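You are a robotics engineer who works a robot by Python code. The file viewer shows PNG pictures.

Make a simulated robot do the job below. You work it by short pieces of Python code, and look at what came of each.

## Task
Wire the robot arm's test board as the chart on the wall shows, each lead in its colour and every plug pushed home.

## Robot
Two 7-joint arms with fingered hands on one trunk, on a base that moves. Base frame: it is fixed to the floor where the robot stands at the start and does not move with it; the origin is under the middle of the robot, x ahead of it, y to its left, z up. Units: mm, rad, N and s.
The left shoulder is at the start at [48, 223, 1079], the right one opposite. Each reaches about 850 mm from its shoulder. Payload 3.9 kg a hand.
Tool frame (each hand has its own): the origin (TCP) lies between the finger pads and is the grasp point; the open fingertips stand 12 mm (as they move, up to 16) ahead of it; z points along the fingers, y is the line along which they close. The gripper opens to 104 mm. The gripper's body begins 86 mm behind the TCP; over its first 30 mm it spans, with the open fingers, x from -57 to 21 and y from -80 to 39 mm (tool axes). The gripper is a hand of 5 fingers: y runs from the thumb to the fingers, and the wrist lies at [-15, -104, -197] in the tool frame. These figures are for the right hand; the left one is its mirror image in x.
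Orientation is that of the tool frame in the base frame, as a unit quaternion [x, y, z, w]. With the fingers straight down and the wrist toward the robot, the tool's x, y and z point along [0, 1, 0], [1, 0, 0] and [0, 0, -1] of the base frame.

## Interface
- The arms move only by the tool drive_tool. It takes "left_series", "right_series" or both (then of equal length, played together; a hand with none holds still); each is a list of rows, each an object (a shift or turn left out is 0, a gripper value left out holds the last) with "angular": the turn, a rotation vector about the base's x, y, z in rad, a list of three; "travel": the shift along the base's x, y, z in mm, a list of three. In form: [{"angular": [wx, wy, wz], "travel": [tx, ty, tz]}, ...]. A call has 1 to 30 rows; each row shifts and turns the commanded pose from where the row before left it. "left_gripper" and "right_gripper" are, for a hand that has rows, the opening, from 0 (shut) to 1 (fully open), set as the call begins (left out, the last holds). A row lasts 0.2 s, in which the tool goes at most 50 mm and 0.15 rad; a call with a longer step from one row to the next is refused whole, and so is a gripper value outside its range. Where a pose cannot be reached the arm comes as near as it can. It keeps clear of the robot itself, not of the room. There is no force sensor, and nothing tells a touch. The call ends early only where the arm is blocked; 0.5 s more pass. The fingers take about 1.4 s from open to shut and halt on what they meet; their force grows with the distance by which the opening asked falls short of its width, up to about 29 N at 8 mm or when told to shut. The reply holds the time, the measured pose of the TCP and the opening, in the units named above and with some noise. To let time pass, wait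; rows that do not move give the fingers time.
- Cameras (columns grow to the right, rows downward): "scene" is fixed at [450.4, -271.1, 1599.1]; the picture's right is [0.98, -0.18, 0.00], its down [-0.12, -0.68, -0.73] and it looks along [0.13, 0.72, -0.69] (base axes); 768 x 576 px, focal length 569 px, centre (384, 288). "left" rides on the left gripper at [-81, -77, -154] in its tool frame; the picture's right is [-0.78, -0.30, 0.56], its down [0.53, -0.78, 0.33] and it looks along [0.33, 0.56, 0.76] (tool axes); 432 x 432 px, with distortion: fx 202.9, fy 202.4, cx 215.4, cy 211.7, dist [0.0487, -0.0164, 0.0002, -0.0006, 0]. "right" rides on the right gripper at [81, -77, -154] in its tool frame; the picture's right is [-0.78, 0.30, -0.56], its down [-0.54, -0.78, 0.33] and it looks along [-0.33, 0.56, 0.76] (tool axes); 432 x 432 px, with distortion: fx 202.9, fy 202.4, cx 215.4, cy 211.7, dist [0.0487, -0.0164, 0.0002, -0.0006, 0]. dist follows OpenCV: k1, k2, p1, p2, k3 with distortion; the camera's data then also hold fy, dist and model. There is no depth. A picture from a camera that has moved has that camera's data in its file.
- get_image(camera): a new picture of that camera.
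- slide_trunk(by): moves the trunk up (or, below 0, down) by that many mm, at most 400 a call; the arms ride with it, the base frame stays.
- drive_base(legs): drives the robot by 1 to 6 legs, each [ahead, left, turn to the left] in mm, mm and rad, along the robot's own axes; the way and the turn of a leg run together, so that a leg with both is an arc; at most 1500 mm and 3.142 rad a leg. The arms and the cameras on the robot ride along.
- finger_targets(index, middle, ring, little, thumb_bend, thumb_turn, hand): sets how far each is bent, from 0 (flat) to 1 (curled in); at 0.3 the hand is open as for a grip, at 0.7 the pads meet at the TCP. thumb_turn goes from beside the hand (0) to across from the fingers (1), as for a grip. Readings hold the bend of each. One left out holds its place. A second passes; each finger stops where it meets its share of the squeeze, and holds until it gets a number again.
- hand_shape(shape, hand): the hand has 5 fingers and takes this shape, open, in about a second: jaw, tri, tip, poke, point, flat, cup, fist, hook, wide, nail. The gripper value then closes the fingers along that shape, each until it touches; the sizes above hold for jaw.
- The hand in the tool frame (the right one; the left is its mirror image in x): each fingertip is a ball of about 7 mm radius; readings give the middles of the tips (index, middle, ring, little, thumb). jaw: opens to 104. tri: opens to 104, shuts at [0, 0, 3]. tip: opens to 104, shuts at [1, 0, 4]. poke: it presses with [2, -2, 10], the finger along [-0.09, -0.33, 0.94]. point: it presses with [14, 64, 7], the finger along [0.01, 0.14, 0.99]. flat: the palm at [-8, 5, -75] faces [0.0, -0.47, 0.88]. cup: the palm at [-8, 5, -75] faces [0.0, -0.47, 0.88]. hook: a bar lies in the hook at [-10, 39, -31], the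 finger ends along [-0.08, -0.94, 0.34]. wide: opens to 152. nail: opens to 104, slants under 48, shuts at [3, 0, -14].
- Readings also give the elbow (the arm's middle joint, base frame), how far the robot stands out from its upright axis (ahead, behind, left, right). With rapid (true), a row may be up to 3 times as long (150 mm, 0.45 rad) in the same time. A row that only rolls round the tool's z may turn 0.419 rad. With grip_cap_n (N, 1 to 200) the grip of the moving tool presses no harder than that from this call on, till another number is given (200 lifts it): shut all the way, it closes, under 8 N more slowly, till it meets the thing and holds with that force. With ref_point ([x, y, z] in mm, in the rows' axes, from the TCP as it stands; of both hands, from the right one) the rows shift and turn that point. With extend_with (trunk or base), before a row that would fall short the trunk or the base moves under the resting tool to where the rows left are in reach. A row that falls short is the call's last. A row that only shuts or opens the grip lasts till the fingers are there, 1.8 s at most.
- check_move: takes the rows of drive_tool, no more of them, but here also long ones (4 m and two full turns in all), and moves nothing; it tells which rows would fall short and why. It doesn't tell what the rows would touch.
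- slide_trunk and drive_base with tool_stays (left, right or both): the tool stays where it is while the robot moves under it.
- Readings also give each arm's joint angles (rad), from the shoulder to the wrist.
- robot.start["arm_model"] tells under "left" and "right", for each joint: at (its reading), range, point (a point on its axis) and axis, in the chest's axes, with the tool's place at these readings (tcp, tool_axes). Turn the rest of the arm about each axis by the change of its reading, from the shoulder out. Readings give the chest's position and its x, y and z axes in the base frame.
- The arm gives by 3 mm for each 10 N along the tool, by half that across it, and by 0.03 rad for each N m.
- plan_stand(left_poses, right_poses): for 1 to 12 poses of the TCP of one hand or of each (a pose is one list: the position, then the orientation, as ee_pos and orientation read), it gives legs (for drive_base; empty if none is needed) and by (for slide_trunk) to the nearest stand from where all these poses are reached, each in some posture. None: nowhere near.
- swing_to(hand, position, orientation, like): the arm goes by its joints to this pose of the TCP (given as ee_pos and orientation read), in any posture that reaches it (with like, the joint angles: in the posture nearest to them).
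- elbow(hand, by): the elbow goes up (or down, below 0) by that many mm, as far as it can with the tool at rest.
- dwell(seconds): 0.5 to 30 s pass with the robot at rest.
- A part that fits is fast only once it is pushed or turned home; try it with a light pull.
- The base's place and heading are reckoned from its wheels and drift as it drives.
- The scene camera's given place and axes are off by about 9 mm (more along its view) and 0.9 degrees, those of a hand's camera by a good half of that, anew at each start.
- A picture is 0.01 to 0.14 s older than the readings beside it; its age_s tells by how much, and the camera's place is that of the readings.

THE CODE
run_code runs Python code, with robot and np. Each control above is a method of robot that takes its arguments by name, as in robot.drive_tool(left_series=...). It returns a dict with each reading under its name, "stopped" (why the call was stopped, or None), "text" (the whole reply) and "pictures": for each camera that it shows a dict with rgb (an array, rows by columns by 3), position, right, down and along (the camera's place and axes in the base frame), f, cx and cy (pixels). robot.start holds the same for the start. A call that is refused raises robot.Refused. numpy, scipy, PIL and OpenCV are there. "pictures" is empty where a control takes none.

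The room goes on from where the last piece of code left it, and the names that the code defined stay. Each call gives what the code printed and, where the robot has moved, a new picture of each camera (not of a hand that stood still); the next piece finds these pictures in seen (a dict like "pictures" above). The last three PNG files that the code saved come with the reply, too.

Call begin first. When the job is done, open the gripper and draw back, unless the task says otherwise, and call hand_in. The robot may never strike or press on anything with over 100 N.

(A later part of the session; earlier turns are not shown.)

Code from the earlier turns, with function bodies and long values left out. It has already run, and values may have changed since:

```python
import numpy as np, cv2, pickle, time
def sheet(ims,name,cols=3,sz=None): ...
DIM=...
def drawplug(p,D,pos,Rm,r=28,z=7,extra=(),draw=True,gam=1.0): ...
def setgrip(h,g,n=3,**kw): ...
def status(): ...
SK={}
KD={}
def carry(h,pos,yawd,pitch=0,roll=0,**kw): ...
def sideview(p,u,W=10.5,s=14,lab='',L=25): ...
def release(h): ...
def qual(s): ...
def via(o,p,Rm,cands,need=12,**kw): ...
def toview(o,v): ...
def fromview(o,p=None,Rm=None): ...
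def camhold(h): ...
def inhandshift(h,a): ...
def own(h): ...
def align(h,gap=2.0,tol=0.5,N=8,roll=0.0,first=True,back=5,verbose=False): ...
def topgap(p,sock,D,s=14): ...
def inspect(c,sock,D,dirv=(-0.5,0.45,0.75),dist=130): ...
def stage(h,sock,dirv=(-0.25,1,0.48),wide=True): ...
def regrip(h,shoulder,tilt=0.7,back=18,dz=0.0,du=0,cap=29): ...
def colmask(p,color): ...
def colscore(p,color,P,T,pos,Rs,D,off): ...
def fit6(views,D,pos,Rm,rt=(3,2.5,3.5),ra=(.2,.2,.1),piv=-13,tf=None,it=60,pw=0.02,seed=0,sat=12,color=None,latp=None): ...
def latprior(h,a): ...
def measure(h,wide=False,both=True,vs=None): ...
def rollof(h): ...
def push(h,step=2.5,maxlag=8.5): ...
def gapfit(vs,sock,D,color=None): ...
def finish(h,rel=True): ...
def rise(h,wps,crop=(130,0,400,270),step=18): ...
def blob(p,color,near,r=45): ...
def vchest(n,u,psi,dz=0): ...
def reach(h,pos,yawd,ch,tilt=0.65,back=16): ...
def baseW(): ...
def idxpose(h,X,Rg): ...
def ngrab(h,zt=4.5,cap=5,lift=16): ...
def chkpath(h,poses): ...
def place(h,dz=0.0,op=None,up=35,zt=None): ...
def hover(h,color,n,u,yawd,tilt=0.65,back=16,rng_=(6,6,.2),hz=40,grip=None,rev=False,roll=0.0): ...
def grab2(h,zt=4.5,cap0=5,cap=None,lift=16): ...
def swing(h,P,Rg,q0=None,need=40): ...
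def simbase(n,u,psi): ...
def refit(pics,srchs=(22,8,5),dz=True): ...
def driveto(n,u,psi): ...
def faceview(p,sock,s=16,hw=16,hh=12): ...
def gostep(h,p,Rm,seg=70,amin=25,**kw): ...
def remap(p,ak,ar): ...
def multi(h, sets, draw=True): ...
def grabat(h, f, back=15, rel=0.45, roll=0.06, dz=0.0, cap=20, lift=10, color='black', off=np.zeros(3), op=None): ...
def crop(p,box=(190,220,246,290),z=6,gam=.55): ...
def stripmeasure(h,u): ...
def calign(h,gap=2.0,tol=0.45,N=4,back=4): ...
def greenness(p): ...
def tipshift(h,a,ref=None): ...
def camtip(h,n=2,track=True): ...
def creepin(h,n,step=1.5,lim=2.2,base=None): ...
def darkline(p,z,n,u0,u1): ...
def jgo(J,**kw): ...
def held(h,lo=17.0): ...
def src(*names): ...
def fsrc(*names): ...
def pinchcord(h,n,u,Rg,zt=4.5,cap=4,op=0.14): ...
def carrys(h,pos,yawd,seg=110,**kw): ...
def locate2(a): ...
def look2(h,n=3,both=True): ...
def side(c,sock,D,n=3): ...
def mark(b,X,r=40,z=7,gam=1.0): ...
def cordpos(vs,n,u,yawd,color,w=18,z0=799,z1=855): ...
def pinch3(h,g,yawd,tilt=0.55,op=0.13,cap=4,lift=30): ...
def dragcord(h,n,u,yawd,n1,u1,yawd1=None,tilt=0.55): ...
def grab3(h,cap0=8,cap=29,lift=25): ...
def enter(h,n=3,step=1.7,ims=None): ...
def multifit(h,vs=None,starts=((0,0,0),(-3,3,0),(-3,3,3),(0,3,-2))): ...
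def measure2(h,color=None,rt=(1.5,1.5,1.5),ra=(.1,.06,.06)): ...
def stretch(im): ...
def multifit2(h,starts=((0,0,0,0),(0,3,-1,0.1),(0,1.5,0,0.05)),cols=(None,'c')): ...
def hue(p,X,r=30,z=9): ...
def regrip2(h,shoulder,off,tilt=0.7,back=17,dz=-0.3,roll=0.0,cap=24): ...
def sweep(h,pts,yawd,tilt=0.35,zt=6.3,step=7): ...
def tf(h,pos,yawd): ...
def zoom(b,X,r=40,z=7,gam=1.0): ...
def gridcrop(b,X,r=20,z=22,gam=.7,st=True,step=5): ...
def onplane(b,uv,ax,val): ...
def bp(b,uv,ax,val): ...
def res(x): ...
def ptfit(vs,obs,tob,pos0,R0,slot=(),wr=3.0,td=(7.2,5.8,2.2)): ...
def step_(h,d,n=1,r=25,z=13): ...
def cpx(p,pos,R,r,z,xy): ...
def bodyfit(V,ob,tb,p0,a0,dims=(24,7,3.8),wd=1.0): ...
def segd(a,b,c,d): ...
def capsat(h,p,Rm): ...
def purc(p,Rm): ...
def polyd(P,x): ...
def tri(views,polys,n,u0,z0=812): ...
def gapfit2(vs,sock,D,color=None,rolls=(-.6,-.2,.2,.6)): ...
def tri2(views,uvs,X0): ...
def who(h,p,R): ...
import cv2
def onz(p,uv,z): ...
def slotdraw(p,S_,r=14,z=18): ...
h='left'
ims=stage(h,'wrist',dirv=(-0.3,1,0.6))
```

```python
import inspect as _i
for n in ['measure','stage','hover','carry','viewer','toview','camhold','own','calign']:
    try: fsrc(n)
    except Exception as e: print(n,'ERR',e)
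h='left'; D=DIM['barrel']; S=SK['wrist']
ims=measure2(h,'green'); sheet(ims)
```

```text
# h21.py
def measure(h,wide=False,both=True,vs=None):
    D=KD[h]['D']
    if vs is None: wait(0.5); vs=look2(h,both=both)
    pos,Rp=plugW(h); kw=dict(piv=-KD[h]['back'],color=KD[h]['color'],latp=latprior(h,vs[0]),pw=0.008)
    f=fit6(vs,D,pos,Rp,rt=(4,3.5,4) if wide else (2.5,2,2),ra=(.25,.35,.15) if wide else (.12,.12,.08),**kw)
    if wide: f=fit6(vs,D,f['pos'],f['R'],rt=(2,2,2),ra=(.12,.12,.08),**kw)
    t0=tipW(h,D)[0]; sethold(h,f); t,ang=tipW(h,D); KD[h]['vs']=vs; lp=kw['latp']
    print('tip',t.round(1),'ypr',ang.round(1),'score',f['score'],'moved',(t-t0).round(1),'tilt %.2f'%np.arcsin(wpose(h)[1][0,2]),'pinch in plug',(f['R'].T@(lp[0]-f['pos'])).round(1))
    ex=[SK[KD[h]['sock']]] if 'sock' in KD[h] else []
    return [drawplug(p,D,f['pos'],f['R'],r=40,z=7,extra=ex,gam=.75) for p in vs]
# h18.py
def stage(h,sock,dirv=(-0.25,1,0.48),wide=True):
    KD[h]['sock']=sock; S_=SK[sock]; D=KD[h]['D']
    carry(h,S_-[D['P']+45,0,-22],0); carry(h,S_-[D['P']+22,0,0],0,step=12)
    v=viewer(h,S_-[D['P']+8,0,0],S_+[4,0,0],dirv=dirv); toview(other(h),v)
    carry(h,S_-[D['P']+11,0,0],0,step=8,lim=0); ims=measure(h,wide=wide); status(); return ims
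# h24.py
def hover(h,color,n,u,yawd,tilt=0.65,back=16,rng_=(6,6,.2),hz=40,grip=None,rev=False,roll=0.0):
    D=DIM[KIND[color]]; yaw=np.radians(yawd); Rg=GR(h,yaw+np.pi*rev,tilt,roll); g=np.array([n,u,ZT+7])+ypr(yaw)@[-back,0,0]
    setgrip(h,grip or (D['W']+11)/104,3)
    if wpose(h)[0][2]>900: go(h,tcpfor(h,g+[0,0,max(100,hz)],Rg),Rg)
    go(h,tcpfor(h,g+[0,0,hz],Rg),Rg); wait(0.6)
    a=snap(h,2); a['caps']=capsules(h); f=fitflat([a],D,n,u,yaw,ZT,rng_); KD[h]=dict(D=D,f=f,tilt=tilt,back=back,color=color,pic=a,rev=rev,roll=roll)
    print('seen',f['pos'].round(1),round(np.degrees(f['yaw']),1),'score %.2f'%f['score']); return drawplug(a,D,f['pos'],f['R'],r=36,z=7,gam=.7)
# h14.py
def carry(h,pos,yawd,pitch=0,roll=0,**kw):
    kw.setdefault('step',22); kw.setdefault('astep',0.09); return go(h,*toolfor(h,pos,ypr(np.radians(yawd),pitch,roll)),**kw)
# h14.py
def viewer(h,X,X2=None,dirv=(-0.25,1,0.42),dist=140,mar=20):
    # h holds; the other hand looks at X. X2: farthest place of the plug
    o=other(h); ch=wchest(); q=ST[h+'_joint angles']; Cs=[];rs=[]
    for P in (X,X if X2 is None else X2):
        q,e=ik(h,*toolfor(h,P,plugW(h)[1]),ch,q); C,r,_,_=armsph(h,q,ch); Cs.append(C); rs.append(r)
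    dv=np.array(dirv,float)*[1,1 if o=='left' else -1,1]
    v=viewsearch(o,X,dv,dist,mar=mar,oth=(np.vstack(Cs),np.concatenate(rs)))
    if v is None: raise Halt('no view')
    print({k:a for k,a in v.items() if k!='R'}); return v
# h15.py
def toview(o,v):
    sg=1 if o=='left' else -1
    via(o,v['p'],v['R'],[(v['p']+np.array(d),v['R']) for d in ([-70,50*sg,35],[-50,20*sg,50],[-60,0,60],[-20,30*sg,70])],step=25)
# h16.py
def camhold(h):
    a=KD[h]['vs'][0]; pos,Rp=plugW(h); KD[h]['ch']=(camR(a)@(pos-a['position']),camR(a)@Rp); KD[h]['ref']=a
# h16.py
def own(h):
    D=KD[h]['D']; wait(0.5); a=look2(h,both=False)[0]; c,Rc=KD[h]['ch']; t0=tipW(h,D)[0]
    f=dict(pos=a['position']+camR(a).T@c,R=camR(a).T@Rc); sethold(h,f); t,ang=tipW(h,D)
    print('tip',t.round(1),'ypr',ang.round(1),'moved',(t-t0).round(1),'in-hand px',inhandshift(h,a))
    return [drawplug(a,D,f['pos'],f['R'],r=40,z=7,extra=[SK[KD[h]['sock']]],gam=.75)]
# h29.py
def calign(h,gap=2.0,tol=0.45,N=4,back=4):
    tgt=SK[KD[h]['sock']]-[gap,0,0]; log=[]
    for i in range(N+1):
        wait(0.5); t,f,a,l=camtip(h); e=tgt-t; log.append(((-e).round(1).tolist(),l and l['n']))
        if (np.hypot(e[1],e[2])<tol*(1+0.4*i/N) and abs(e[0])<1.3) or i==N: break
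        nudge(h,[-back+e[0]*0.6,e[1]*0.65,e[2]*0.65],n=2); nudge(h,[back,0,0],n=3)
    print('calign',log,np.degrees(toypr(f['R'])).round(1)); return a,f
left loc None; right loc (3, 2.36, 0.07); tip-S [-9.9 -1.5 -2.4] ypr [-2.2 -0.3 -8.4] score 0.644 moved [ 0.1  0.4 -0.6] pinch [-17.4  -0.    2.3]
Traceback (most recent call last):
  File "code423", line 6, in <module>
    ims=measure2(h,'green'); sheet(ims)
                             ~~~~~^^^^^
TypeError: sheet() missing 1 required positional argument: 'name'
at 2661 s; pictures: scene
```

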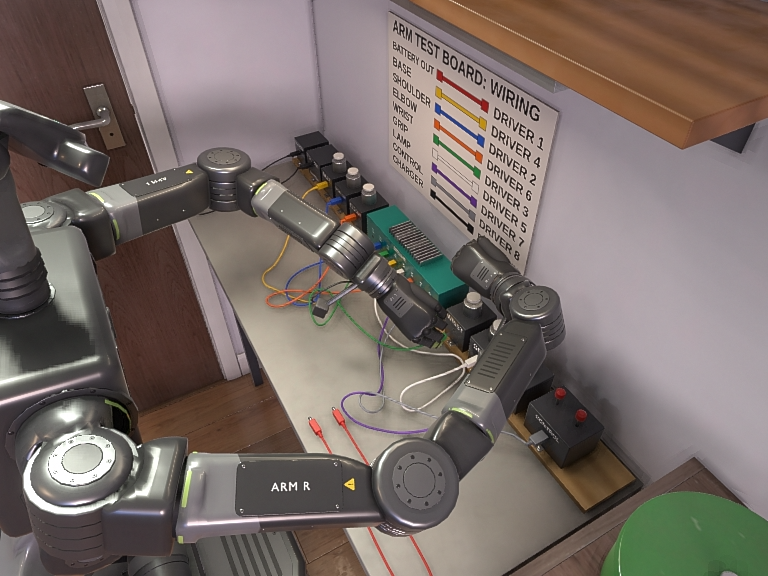

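```python
sheet(ims,'s.png'); 
from PIL import Image
vs=KD[h]['vs']
Image.fromarray(np.hstack([cv2.resize(v['rgb'],None,fx=2,fy=2,interpolation=cv2.INTER_CUBIC) for v in vs])).save('v.png')
```

```text
at 2661 s; pictures: s.png, v.png
```

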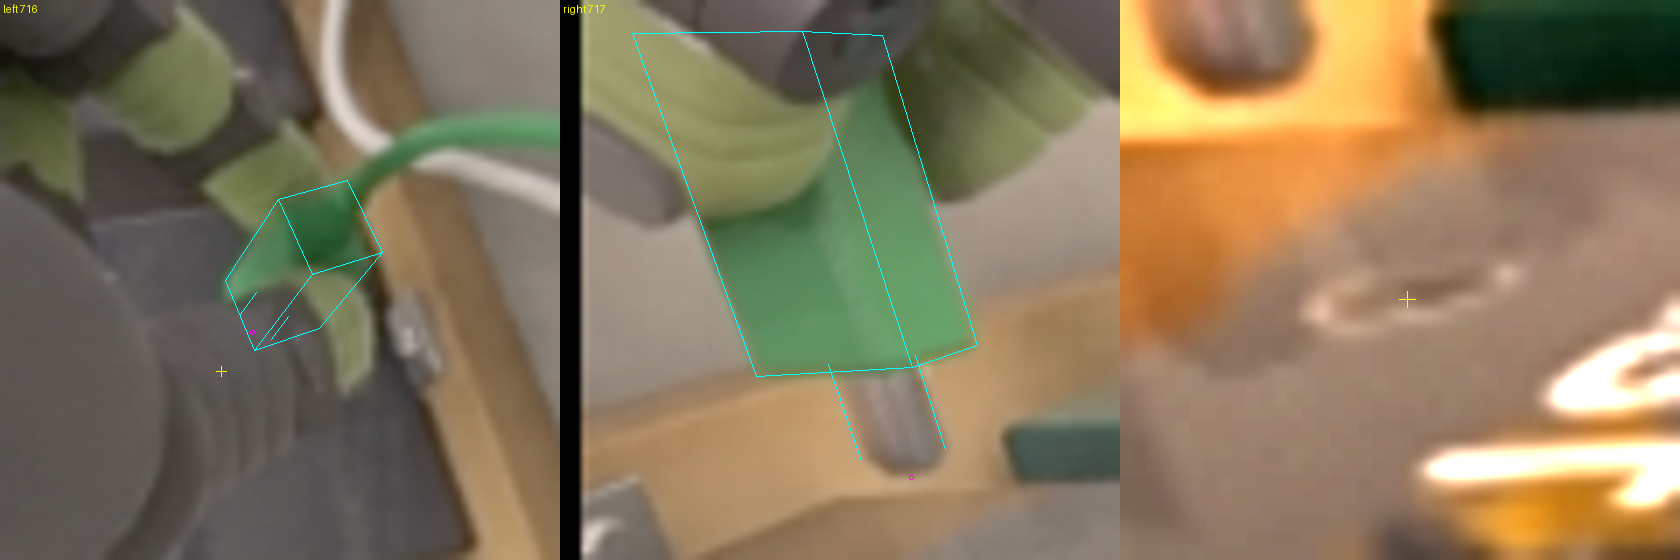

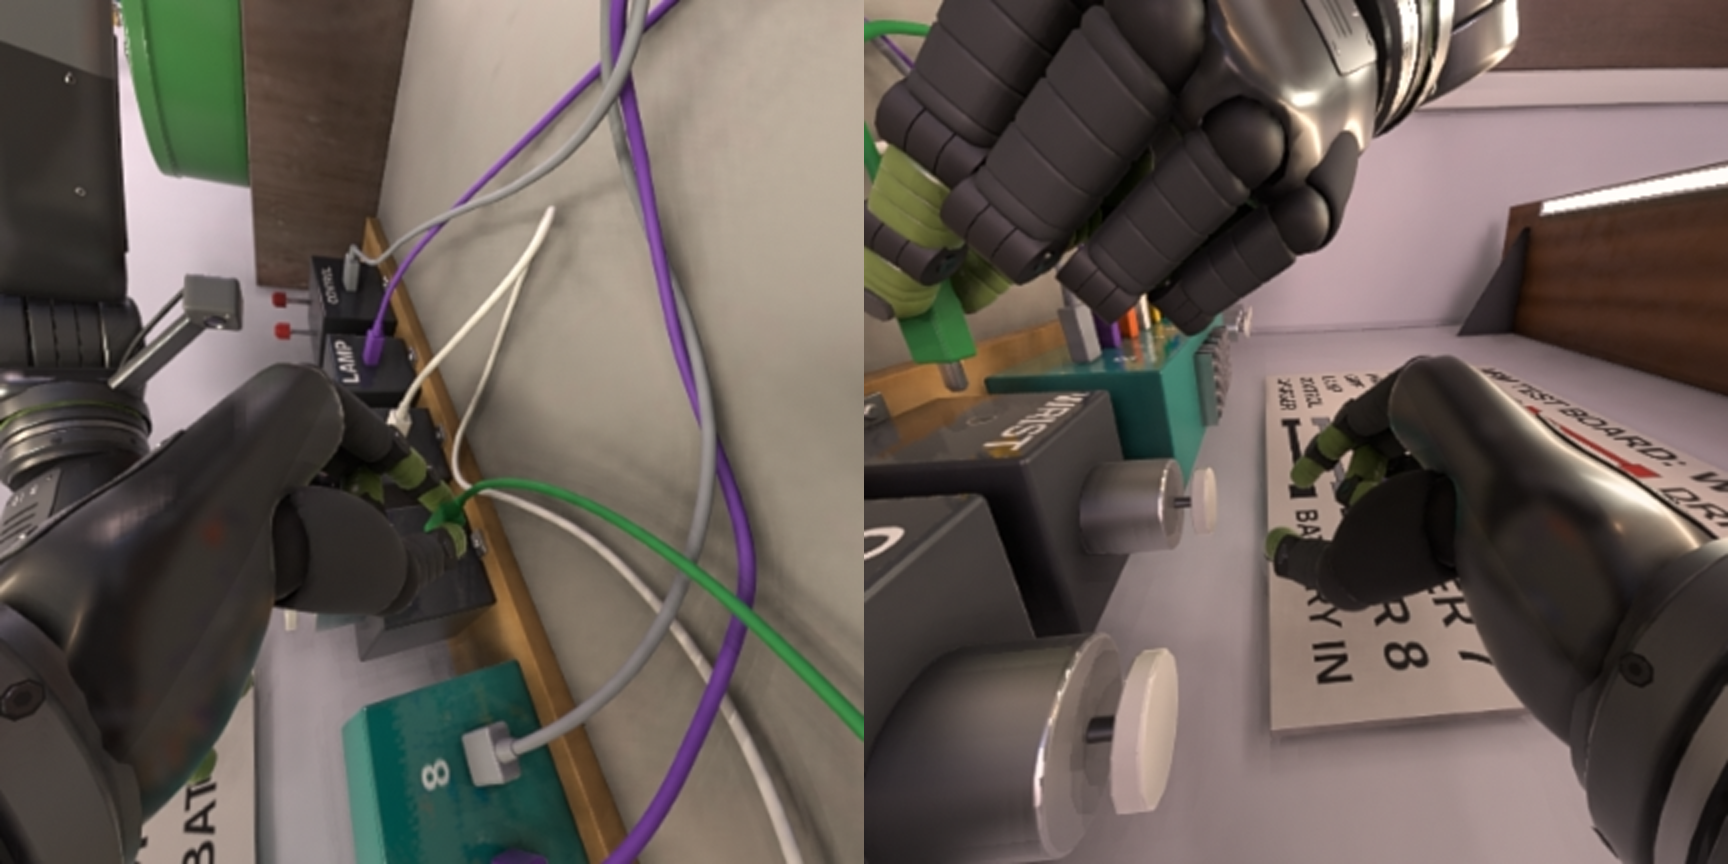

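```python
print(held(h,15))
align(h,gap=3.0,roll=rollof(h))
ims=measure2(h,'green'); vs=KD[h]['vs']
sheet(ims,'s.png'); sheet([gridcrop(vs[1],S-[5,0,0],r=30,z=14)],'g.png')
```

```text
([-2.5, 9.8, 5.4], [0.0, -9.8, 2.8])
align [[-0.5, -1.0, 0.1], [1.1, 0.1, -0.4]] [-0.3  0.2 -8.5]
left loc (4, 0.97, 0.07); right loc (3, 2.32, 0.08); tip-S [-2.1  1.   2. ] ypr [ 3.   3.4 -2.6] score 0.53 moved [0.1 1.1 2.4] pinch [-18.7  -0.5   2.5]
at 2665 s; pictures: scene, left, s.png, g.png
```

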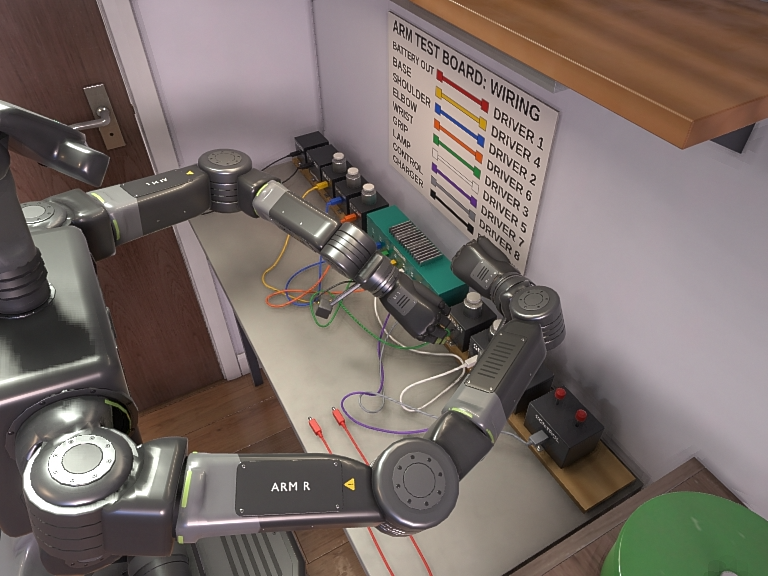

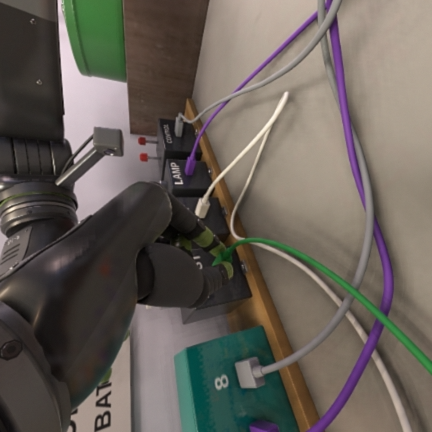

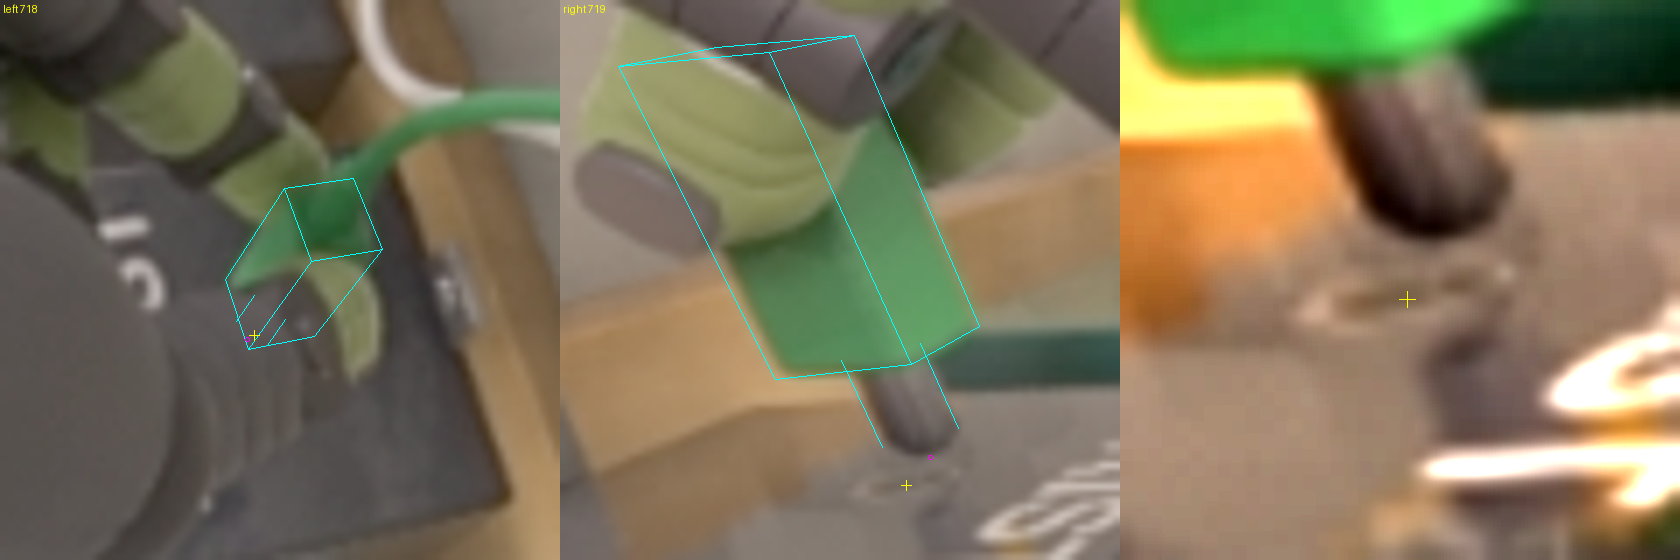

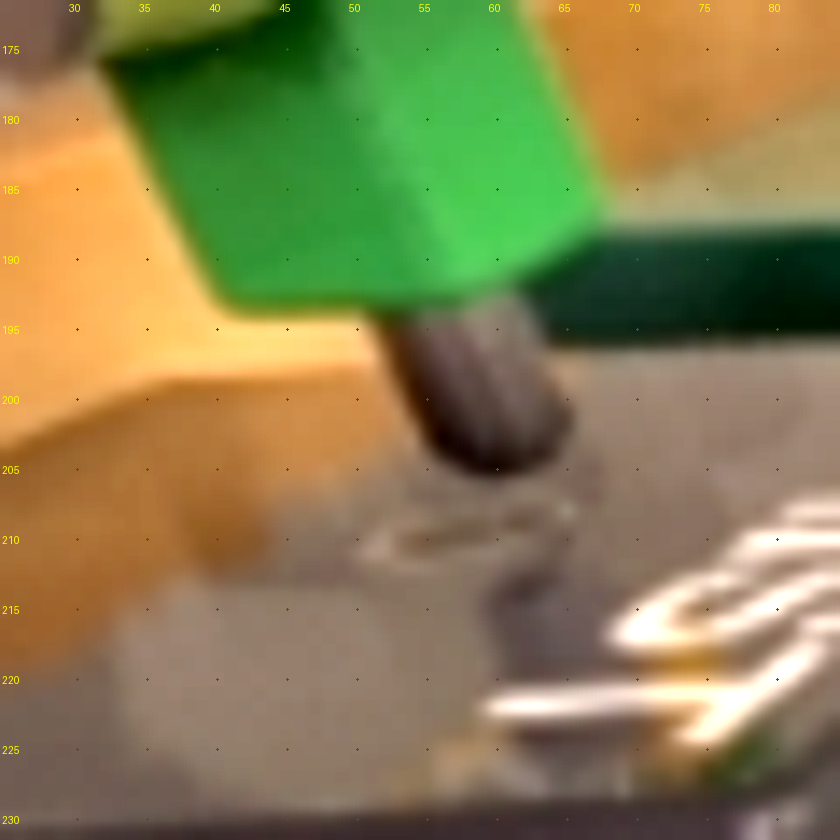

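```python
ims=measure2(h,'green')
align(h,gap=3.0,roll=rollof(h),back=3)
ims=measure2(h,'green'); vs=KD[h]['vs']
sheet(ims,'s.png'); sheet([gridcrop(vs[1],S-[5,0,0],r=30,z=14)],'g.png'); print(held(h,15))
```

```text
left loc (4, 0.91, 0.06); right loc (3, 2.32, 0.07); tip-S [-2.1  1.2  1.9] ypr [3.4 3.4 0.4] score 0.588 moved [ 0.1  0.1 -0.1] pinch [-18.8  -0.3   2.6]
align [[-0.2, -1.0, 0.4], [1.3, -0.5, 1.0], [-1.3, -0.0, -0.5]] [0.4 0.2 0.2]
left loc (3, 1.69, 0.05); right loc (3, 2.29, 0.09); tip-S [-4.4 -0.6 -0.9] ypr [-1.2 -0.6 -2.2] score 0.562 moved [-0.3 -0.7 -0.2] pinch [-19.   -0.    2.8]
([-1.4, 10.6, 4.3], [1.7, -10.2, 3.5])
at 2671 s; pictures: scene, left, s.png, g.png
```

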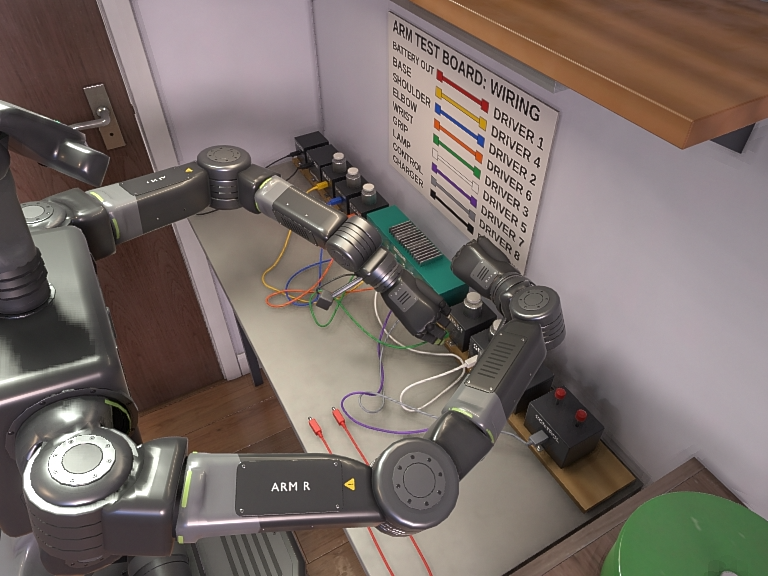

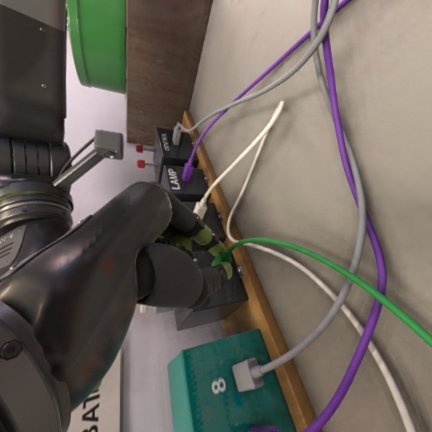

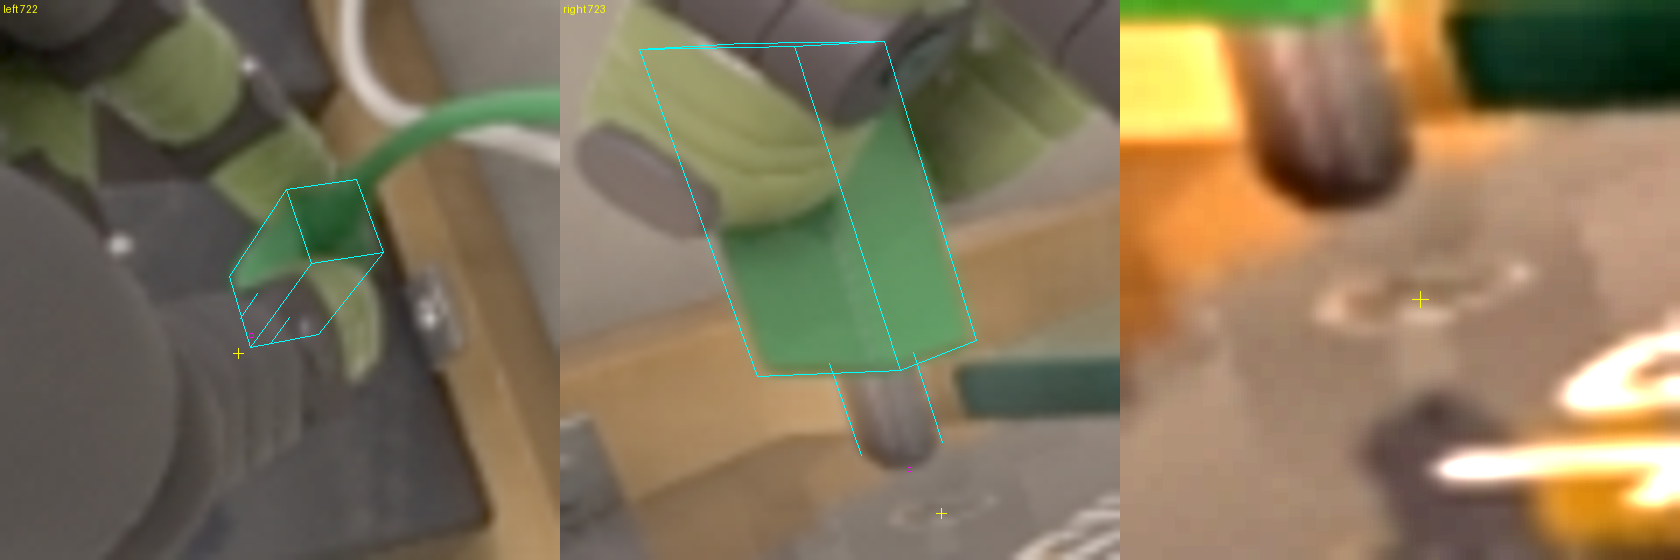

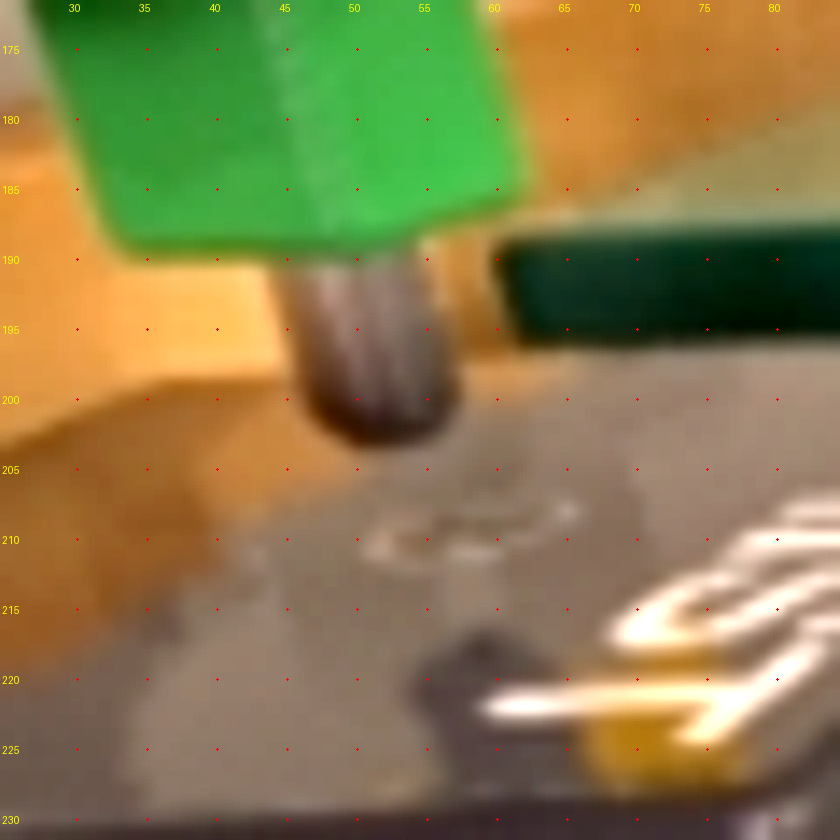

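```python
a=step_(h,[2.5,0.6,0.9],n=3,r=30,z=14)
ims=measure2(h,'green'); sheet(ims,'s.png'); sheet([a],'g.png')
```

```text
[-1.8 -0.2  0.4] [-1.4, 10.6, 4.3] [1.7, -10.2, 3.5]
left loc (2, 0.03, 0.0); right loc (3, 2.3, 0.11); tip-S [-1.6 -0.1  0.3] ypr [-1.7 -0.9 -2. ] score 0.553 moved [ 0.2 -0.  -0. ] pinch [-18.8  -0.2   2.6]
at 2673 s; pictures: scene, s.png, g.png
```

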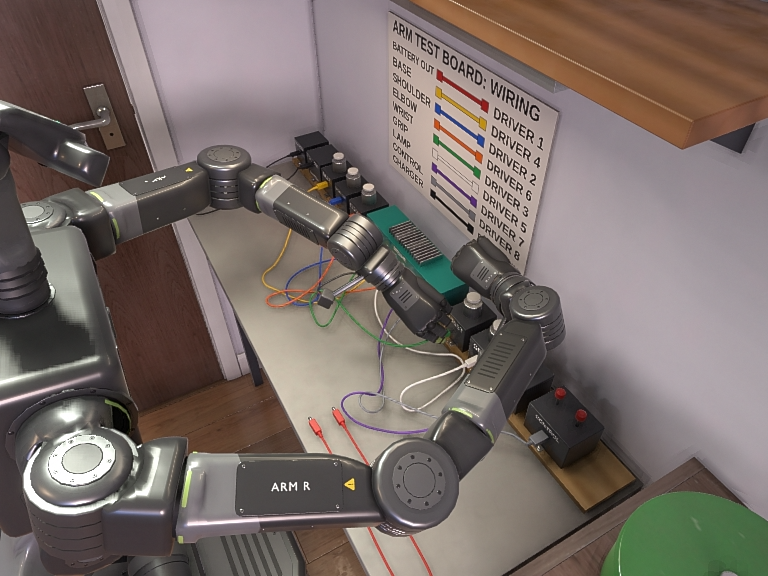

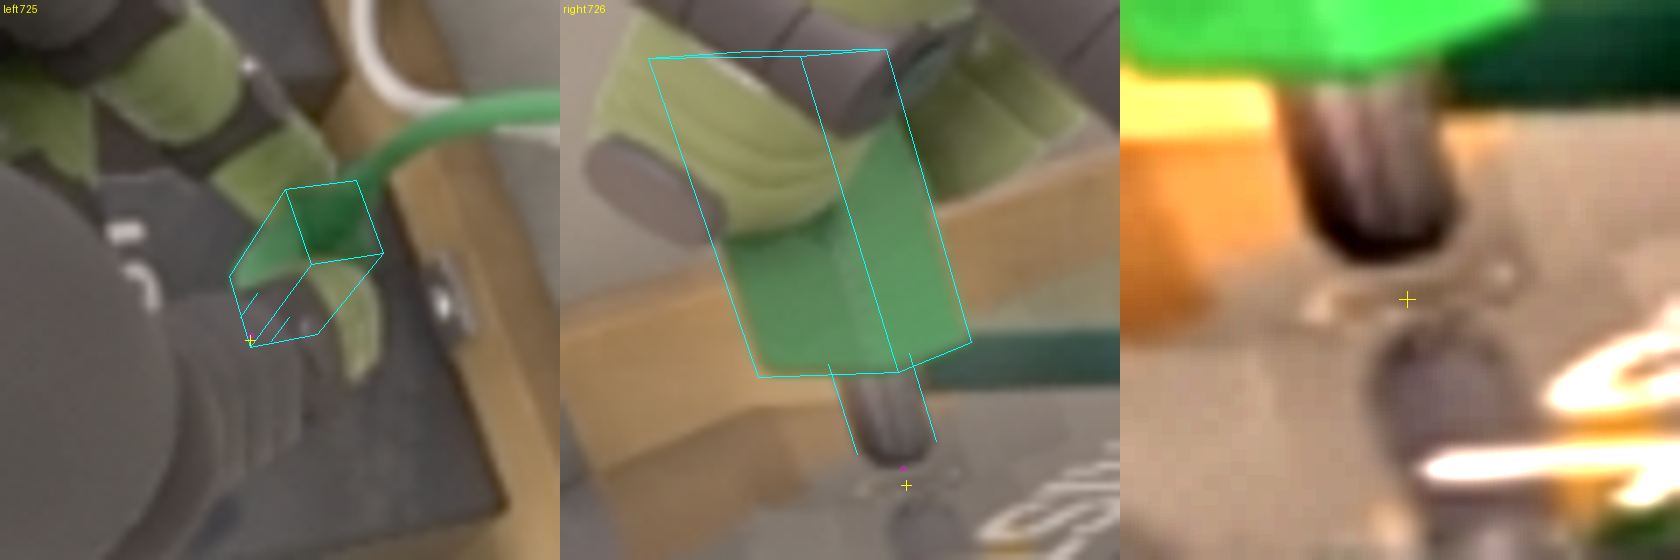

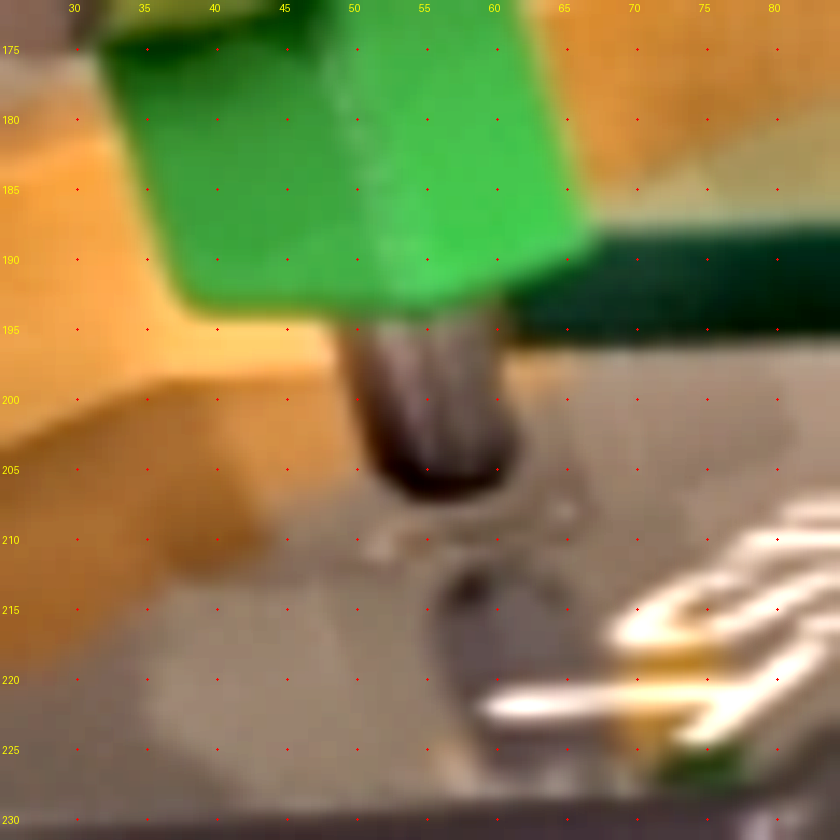

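```python
out=[step_(h,[1.8,0.15,0],r=30,z=8) for i in range(4)]
sheet(out,'s.png')
```

```text
[-1.  -1.6  0.6] [-1.4, 10.6, 4.3] [1.7, -10.2, 3.5]
[0.6 0.5 0.1] [-1.4, 10.6, 4.3] [0.1, -9.7, 3.8]
[ 1.9 -0.5  0.6] [-1.4, 10.6, 4.3] [0.1, -9.7, 3.8]
[ 4.5 -0.2 -0.5] [-1.4, 10.6, 4.3] [-0.3, -10.1, 3.5]
at 2678 s; pictures: scene, left, s.png
```

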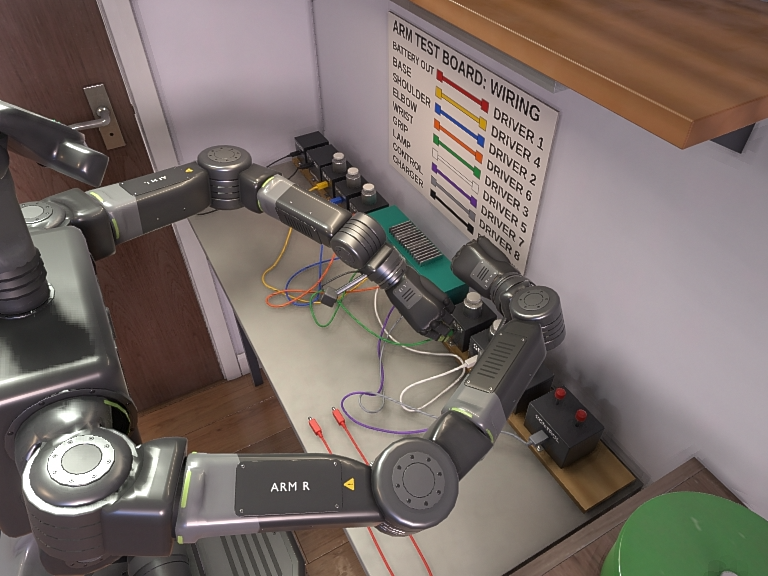

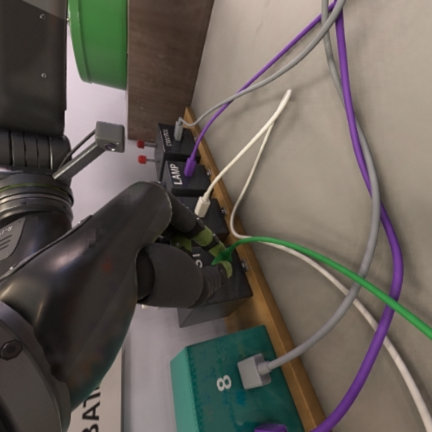

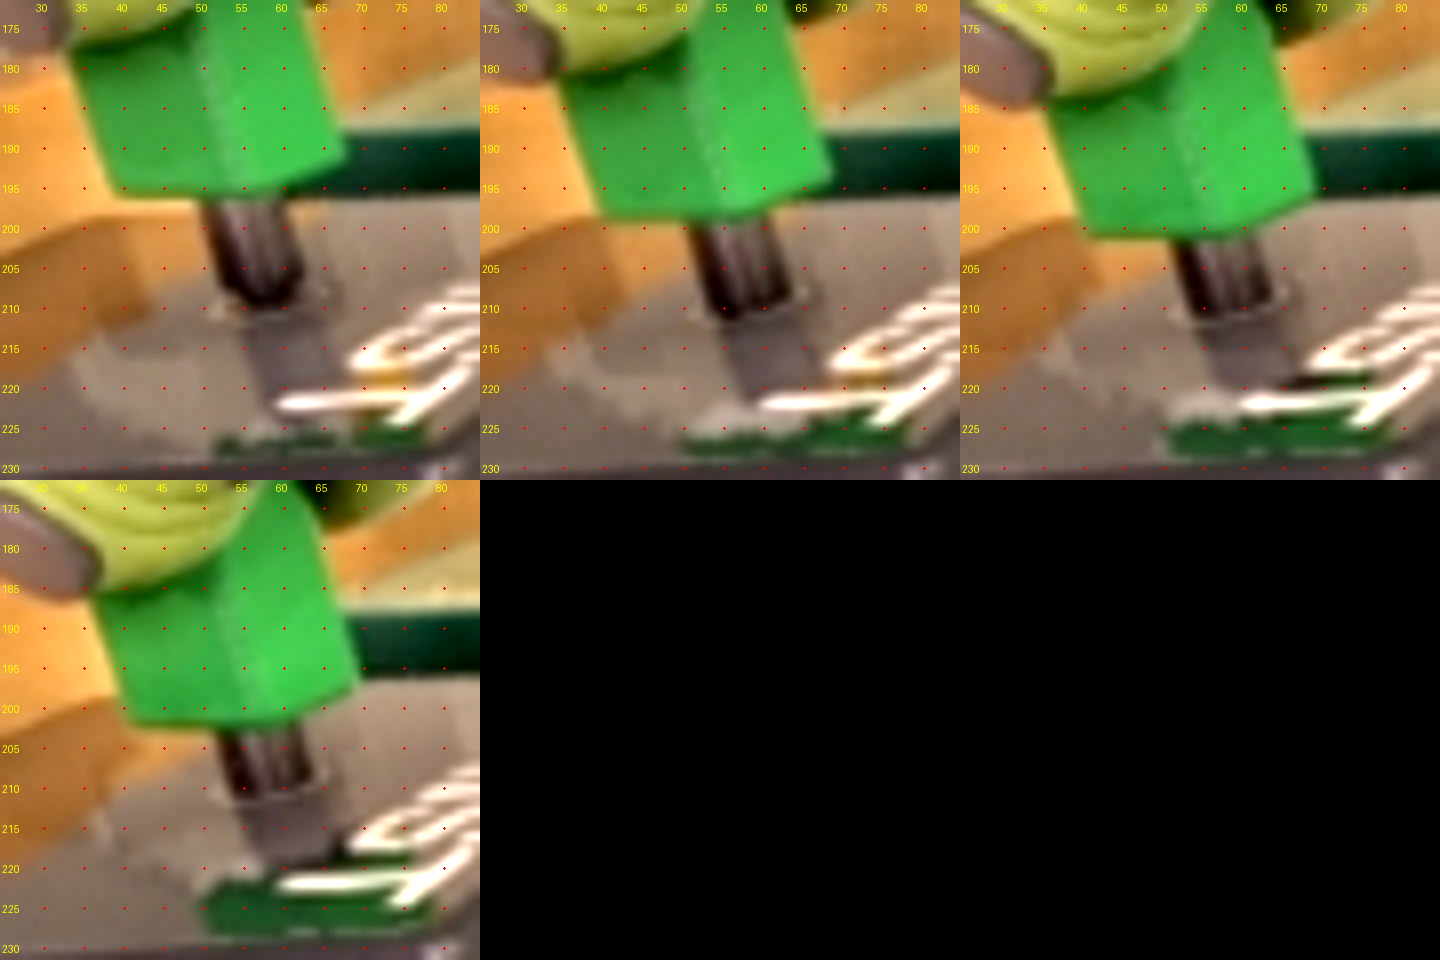

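```python
setgrip(h,0.0,2,grip_cap_n=22)
out=[step_(h,[2.0,0.3,0],r=30,z=8) for i in range(4)]
sheet(out,'s.png')
```

```text
[5.  0.4 1.2] [-0.7, 10.0, 4.2] [-0.3, -10.1, 3.5]
[5.8 0.5 1.7] [-0.7, 10.0, 4.2] [-0.8, -8.6, 3.2]
[7.  0.7 0.1] [-0.7, 10.0, 4.2] [-0.8, -8.6, 3.2]
[ 9.4 -0.1  1.4] [-0.7, 10.0, 4.2] [0.4, -9.6, 2.8]
at 2682 s; pictures: scene, left, s.png
```

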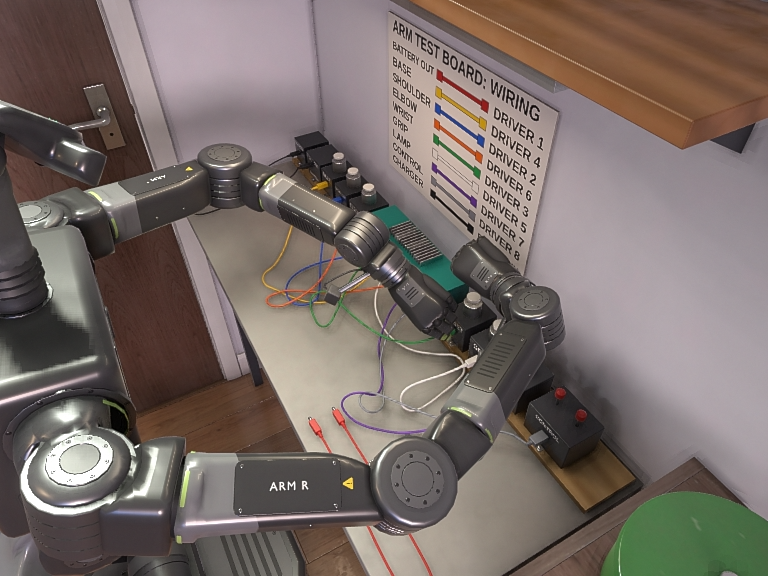

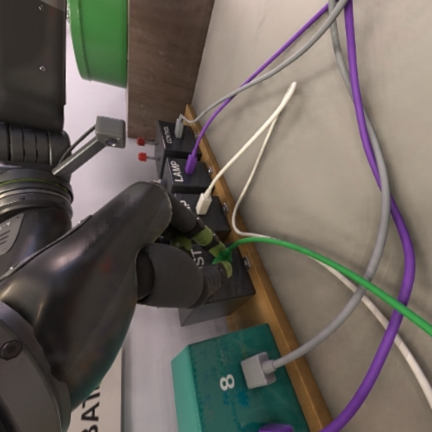

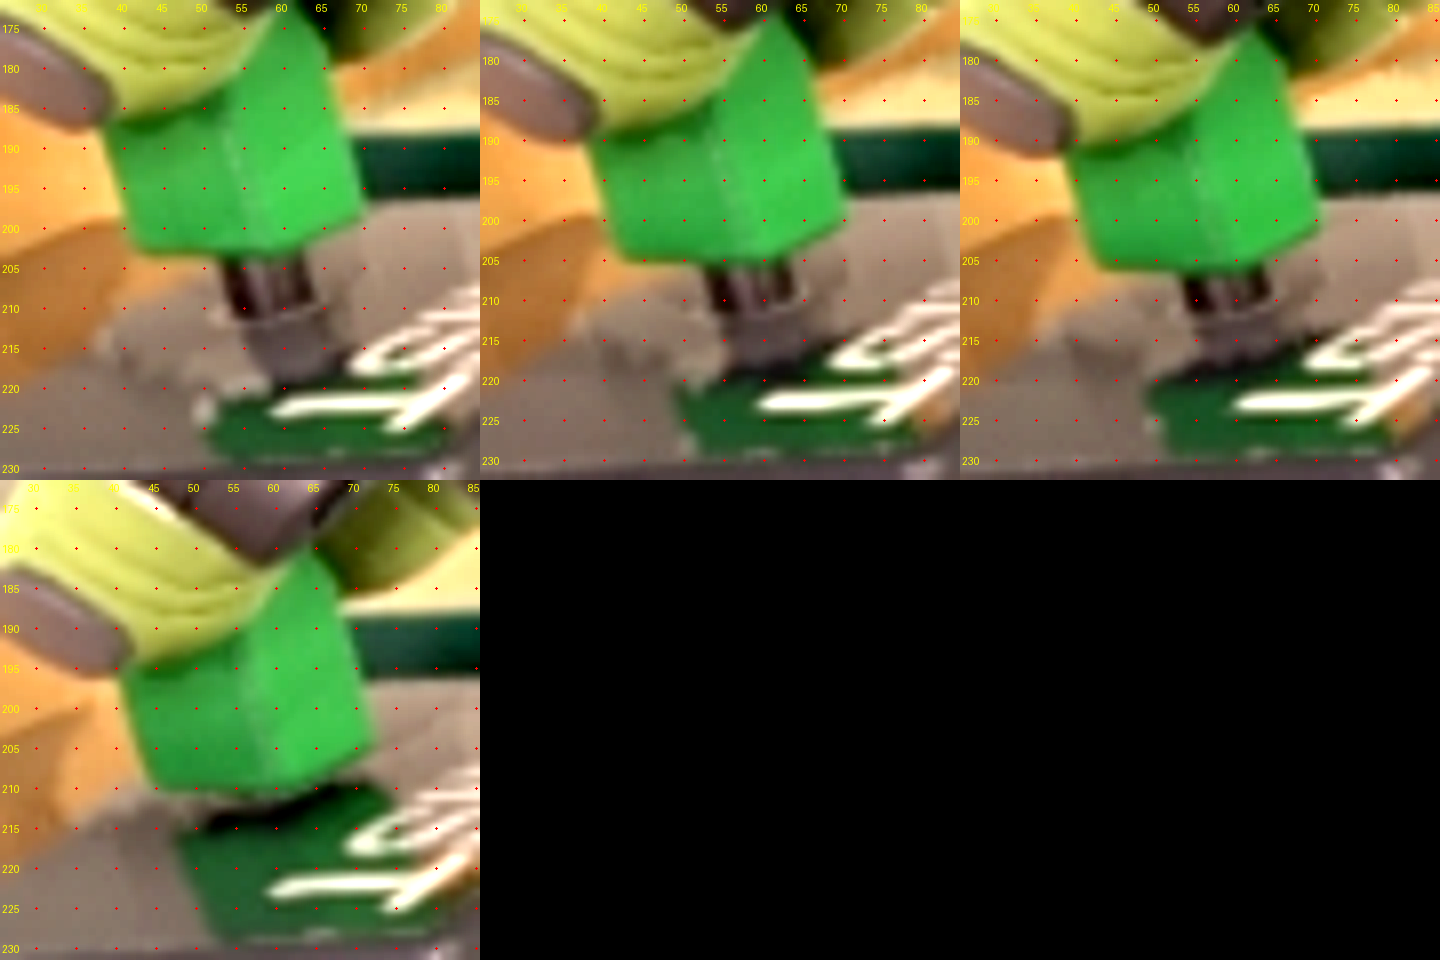

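```python
out=[step_(h,[1.8,0.2,0],r=30,z=8) for i in range(3)]
sheet(out,'s.png')
```

```text
[10.5 -0.6  1.3] [-0.7, 10.0, 4.2] [0.4, -9.6, 2.8]
[10.8 -0.9  1. ] [-0.7, 10.0, 4.2] [0.4, -9.6, 2.8]
[12.1 -0.4 -0.1] [-0.7, 10.0, 4.2] [-1.9, -9.1, 2.7]
at 2685 s; pictures: scene, s.png
```

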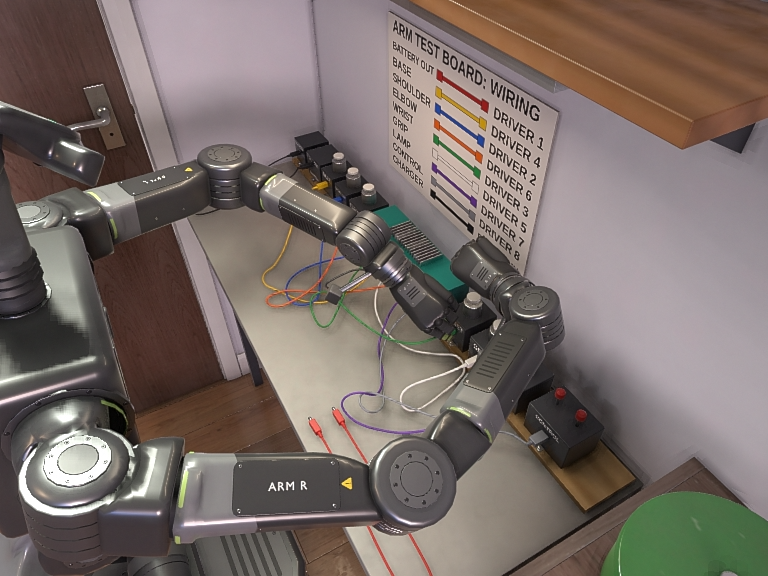

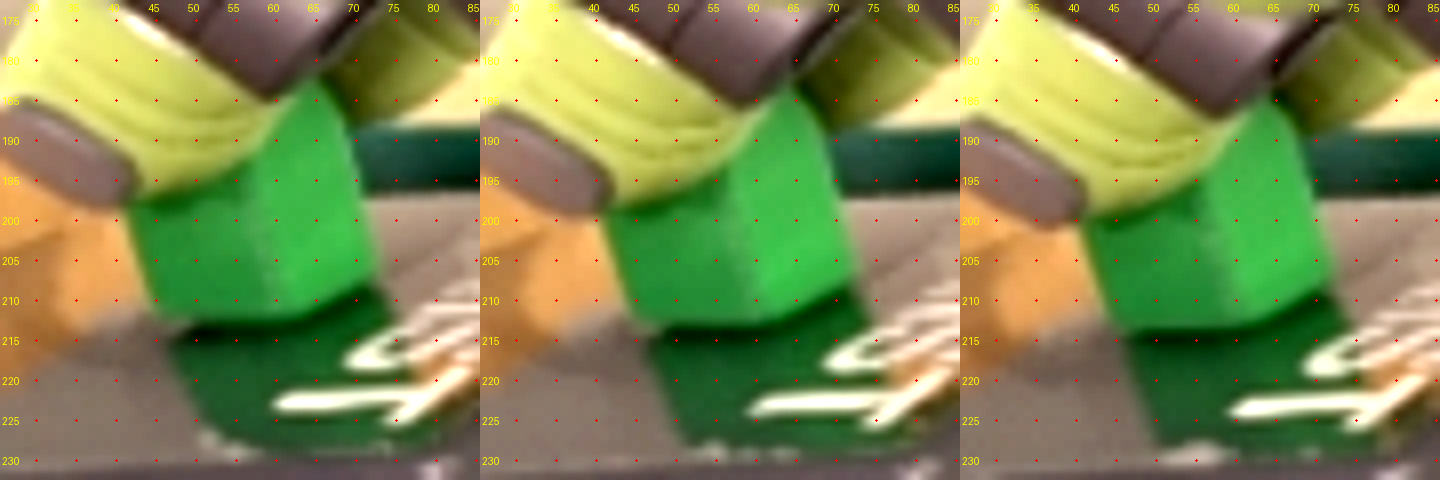

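```python
KD[h]['lag']=6; release(h); vs=look2(h)
f=gapfit2(vs,'wrist',D,'green')
sheet([drawplug(p,D,f['pos'],f['R'],r=30,z=8,gam=.7) for p in vs]+[gridcrop(vs[1],S-[5,0,0],r=30,z=8)],'s.png'); status()
```

```text
left loc (3, 2.23, 0.11); right loc (3, 2.39, 0.09); wrist gap 0.7 [-1.2 -0.1 -2.6] 0.544
left [736.2 132.6 887.5] q [ 1.61  0.41 -1.53  1.63  1.2  -0.73 -0.45] elb [ 511.  521. 1052.] w 18.6 clr hand 40 arm 181
right [836.2 164.2 945.8] q [ 1.43  0.43 -1.15  0.95  2.45 -1.   -2.21] elb [ 500. -153. 1007.] w 21.7 clr hand 26 arm 73
at 2690 s; pictures: scene, left, s.png
```

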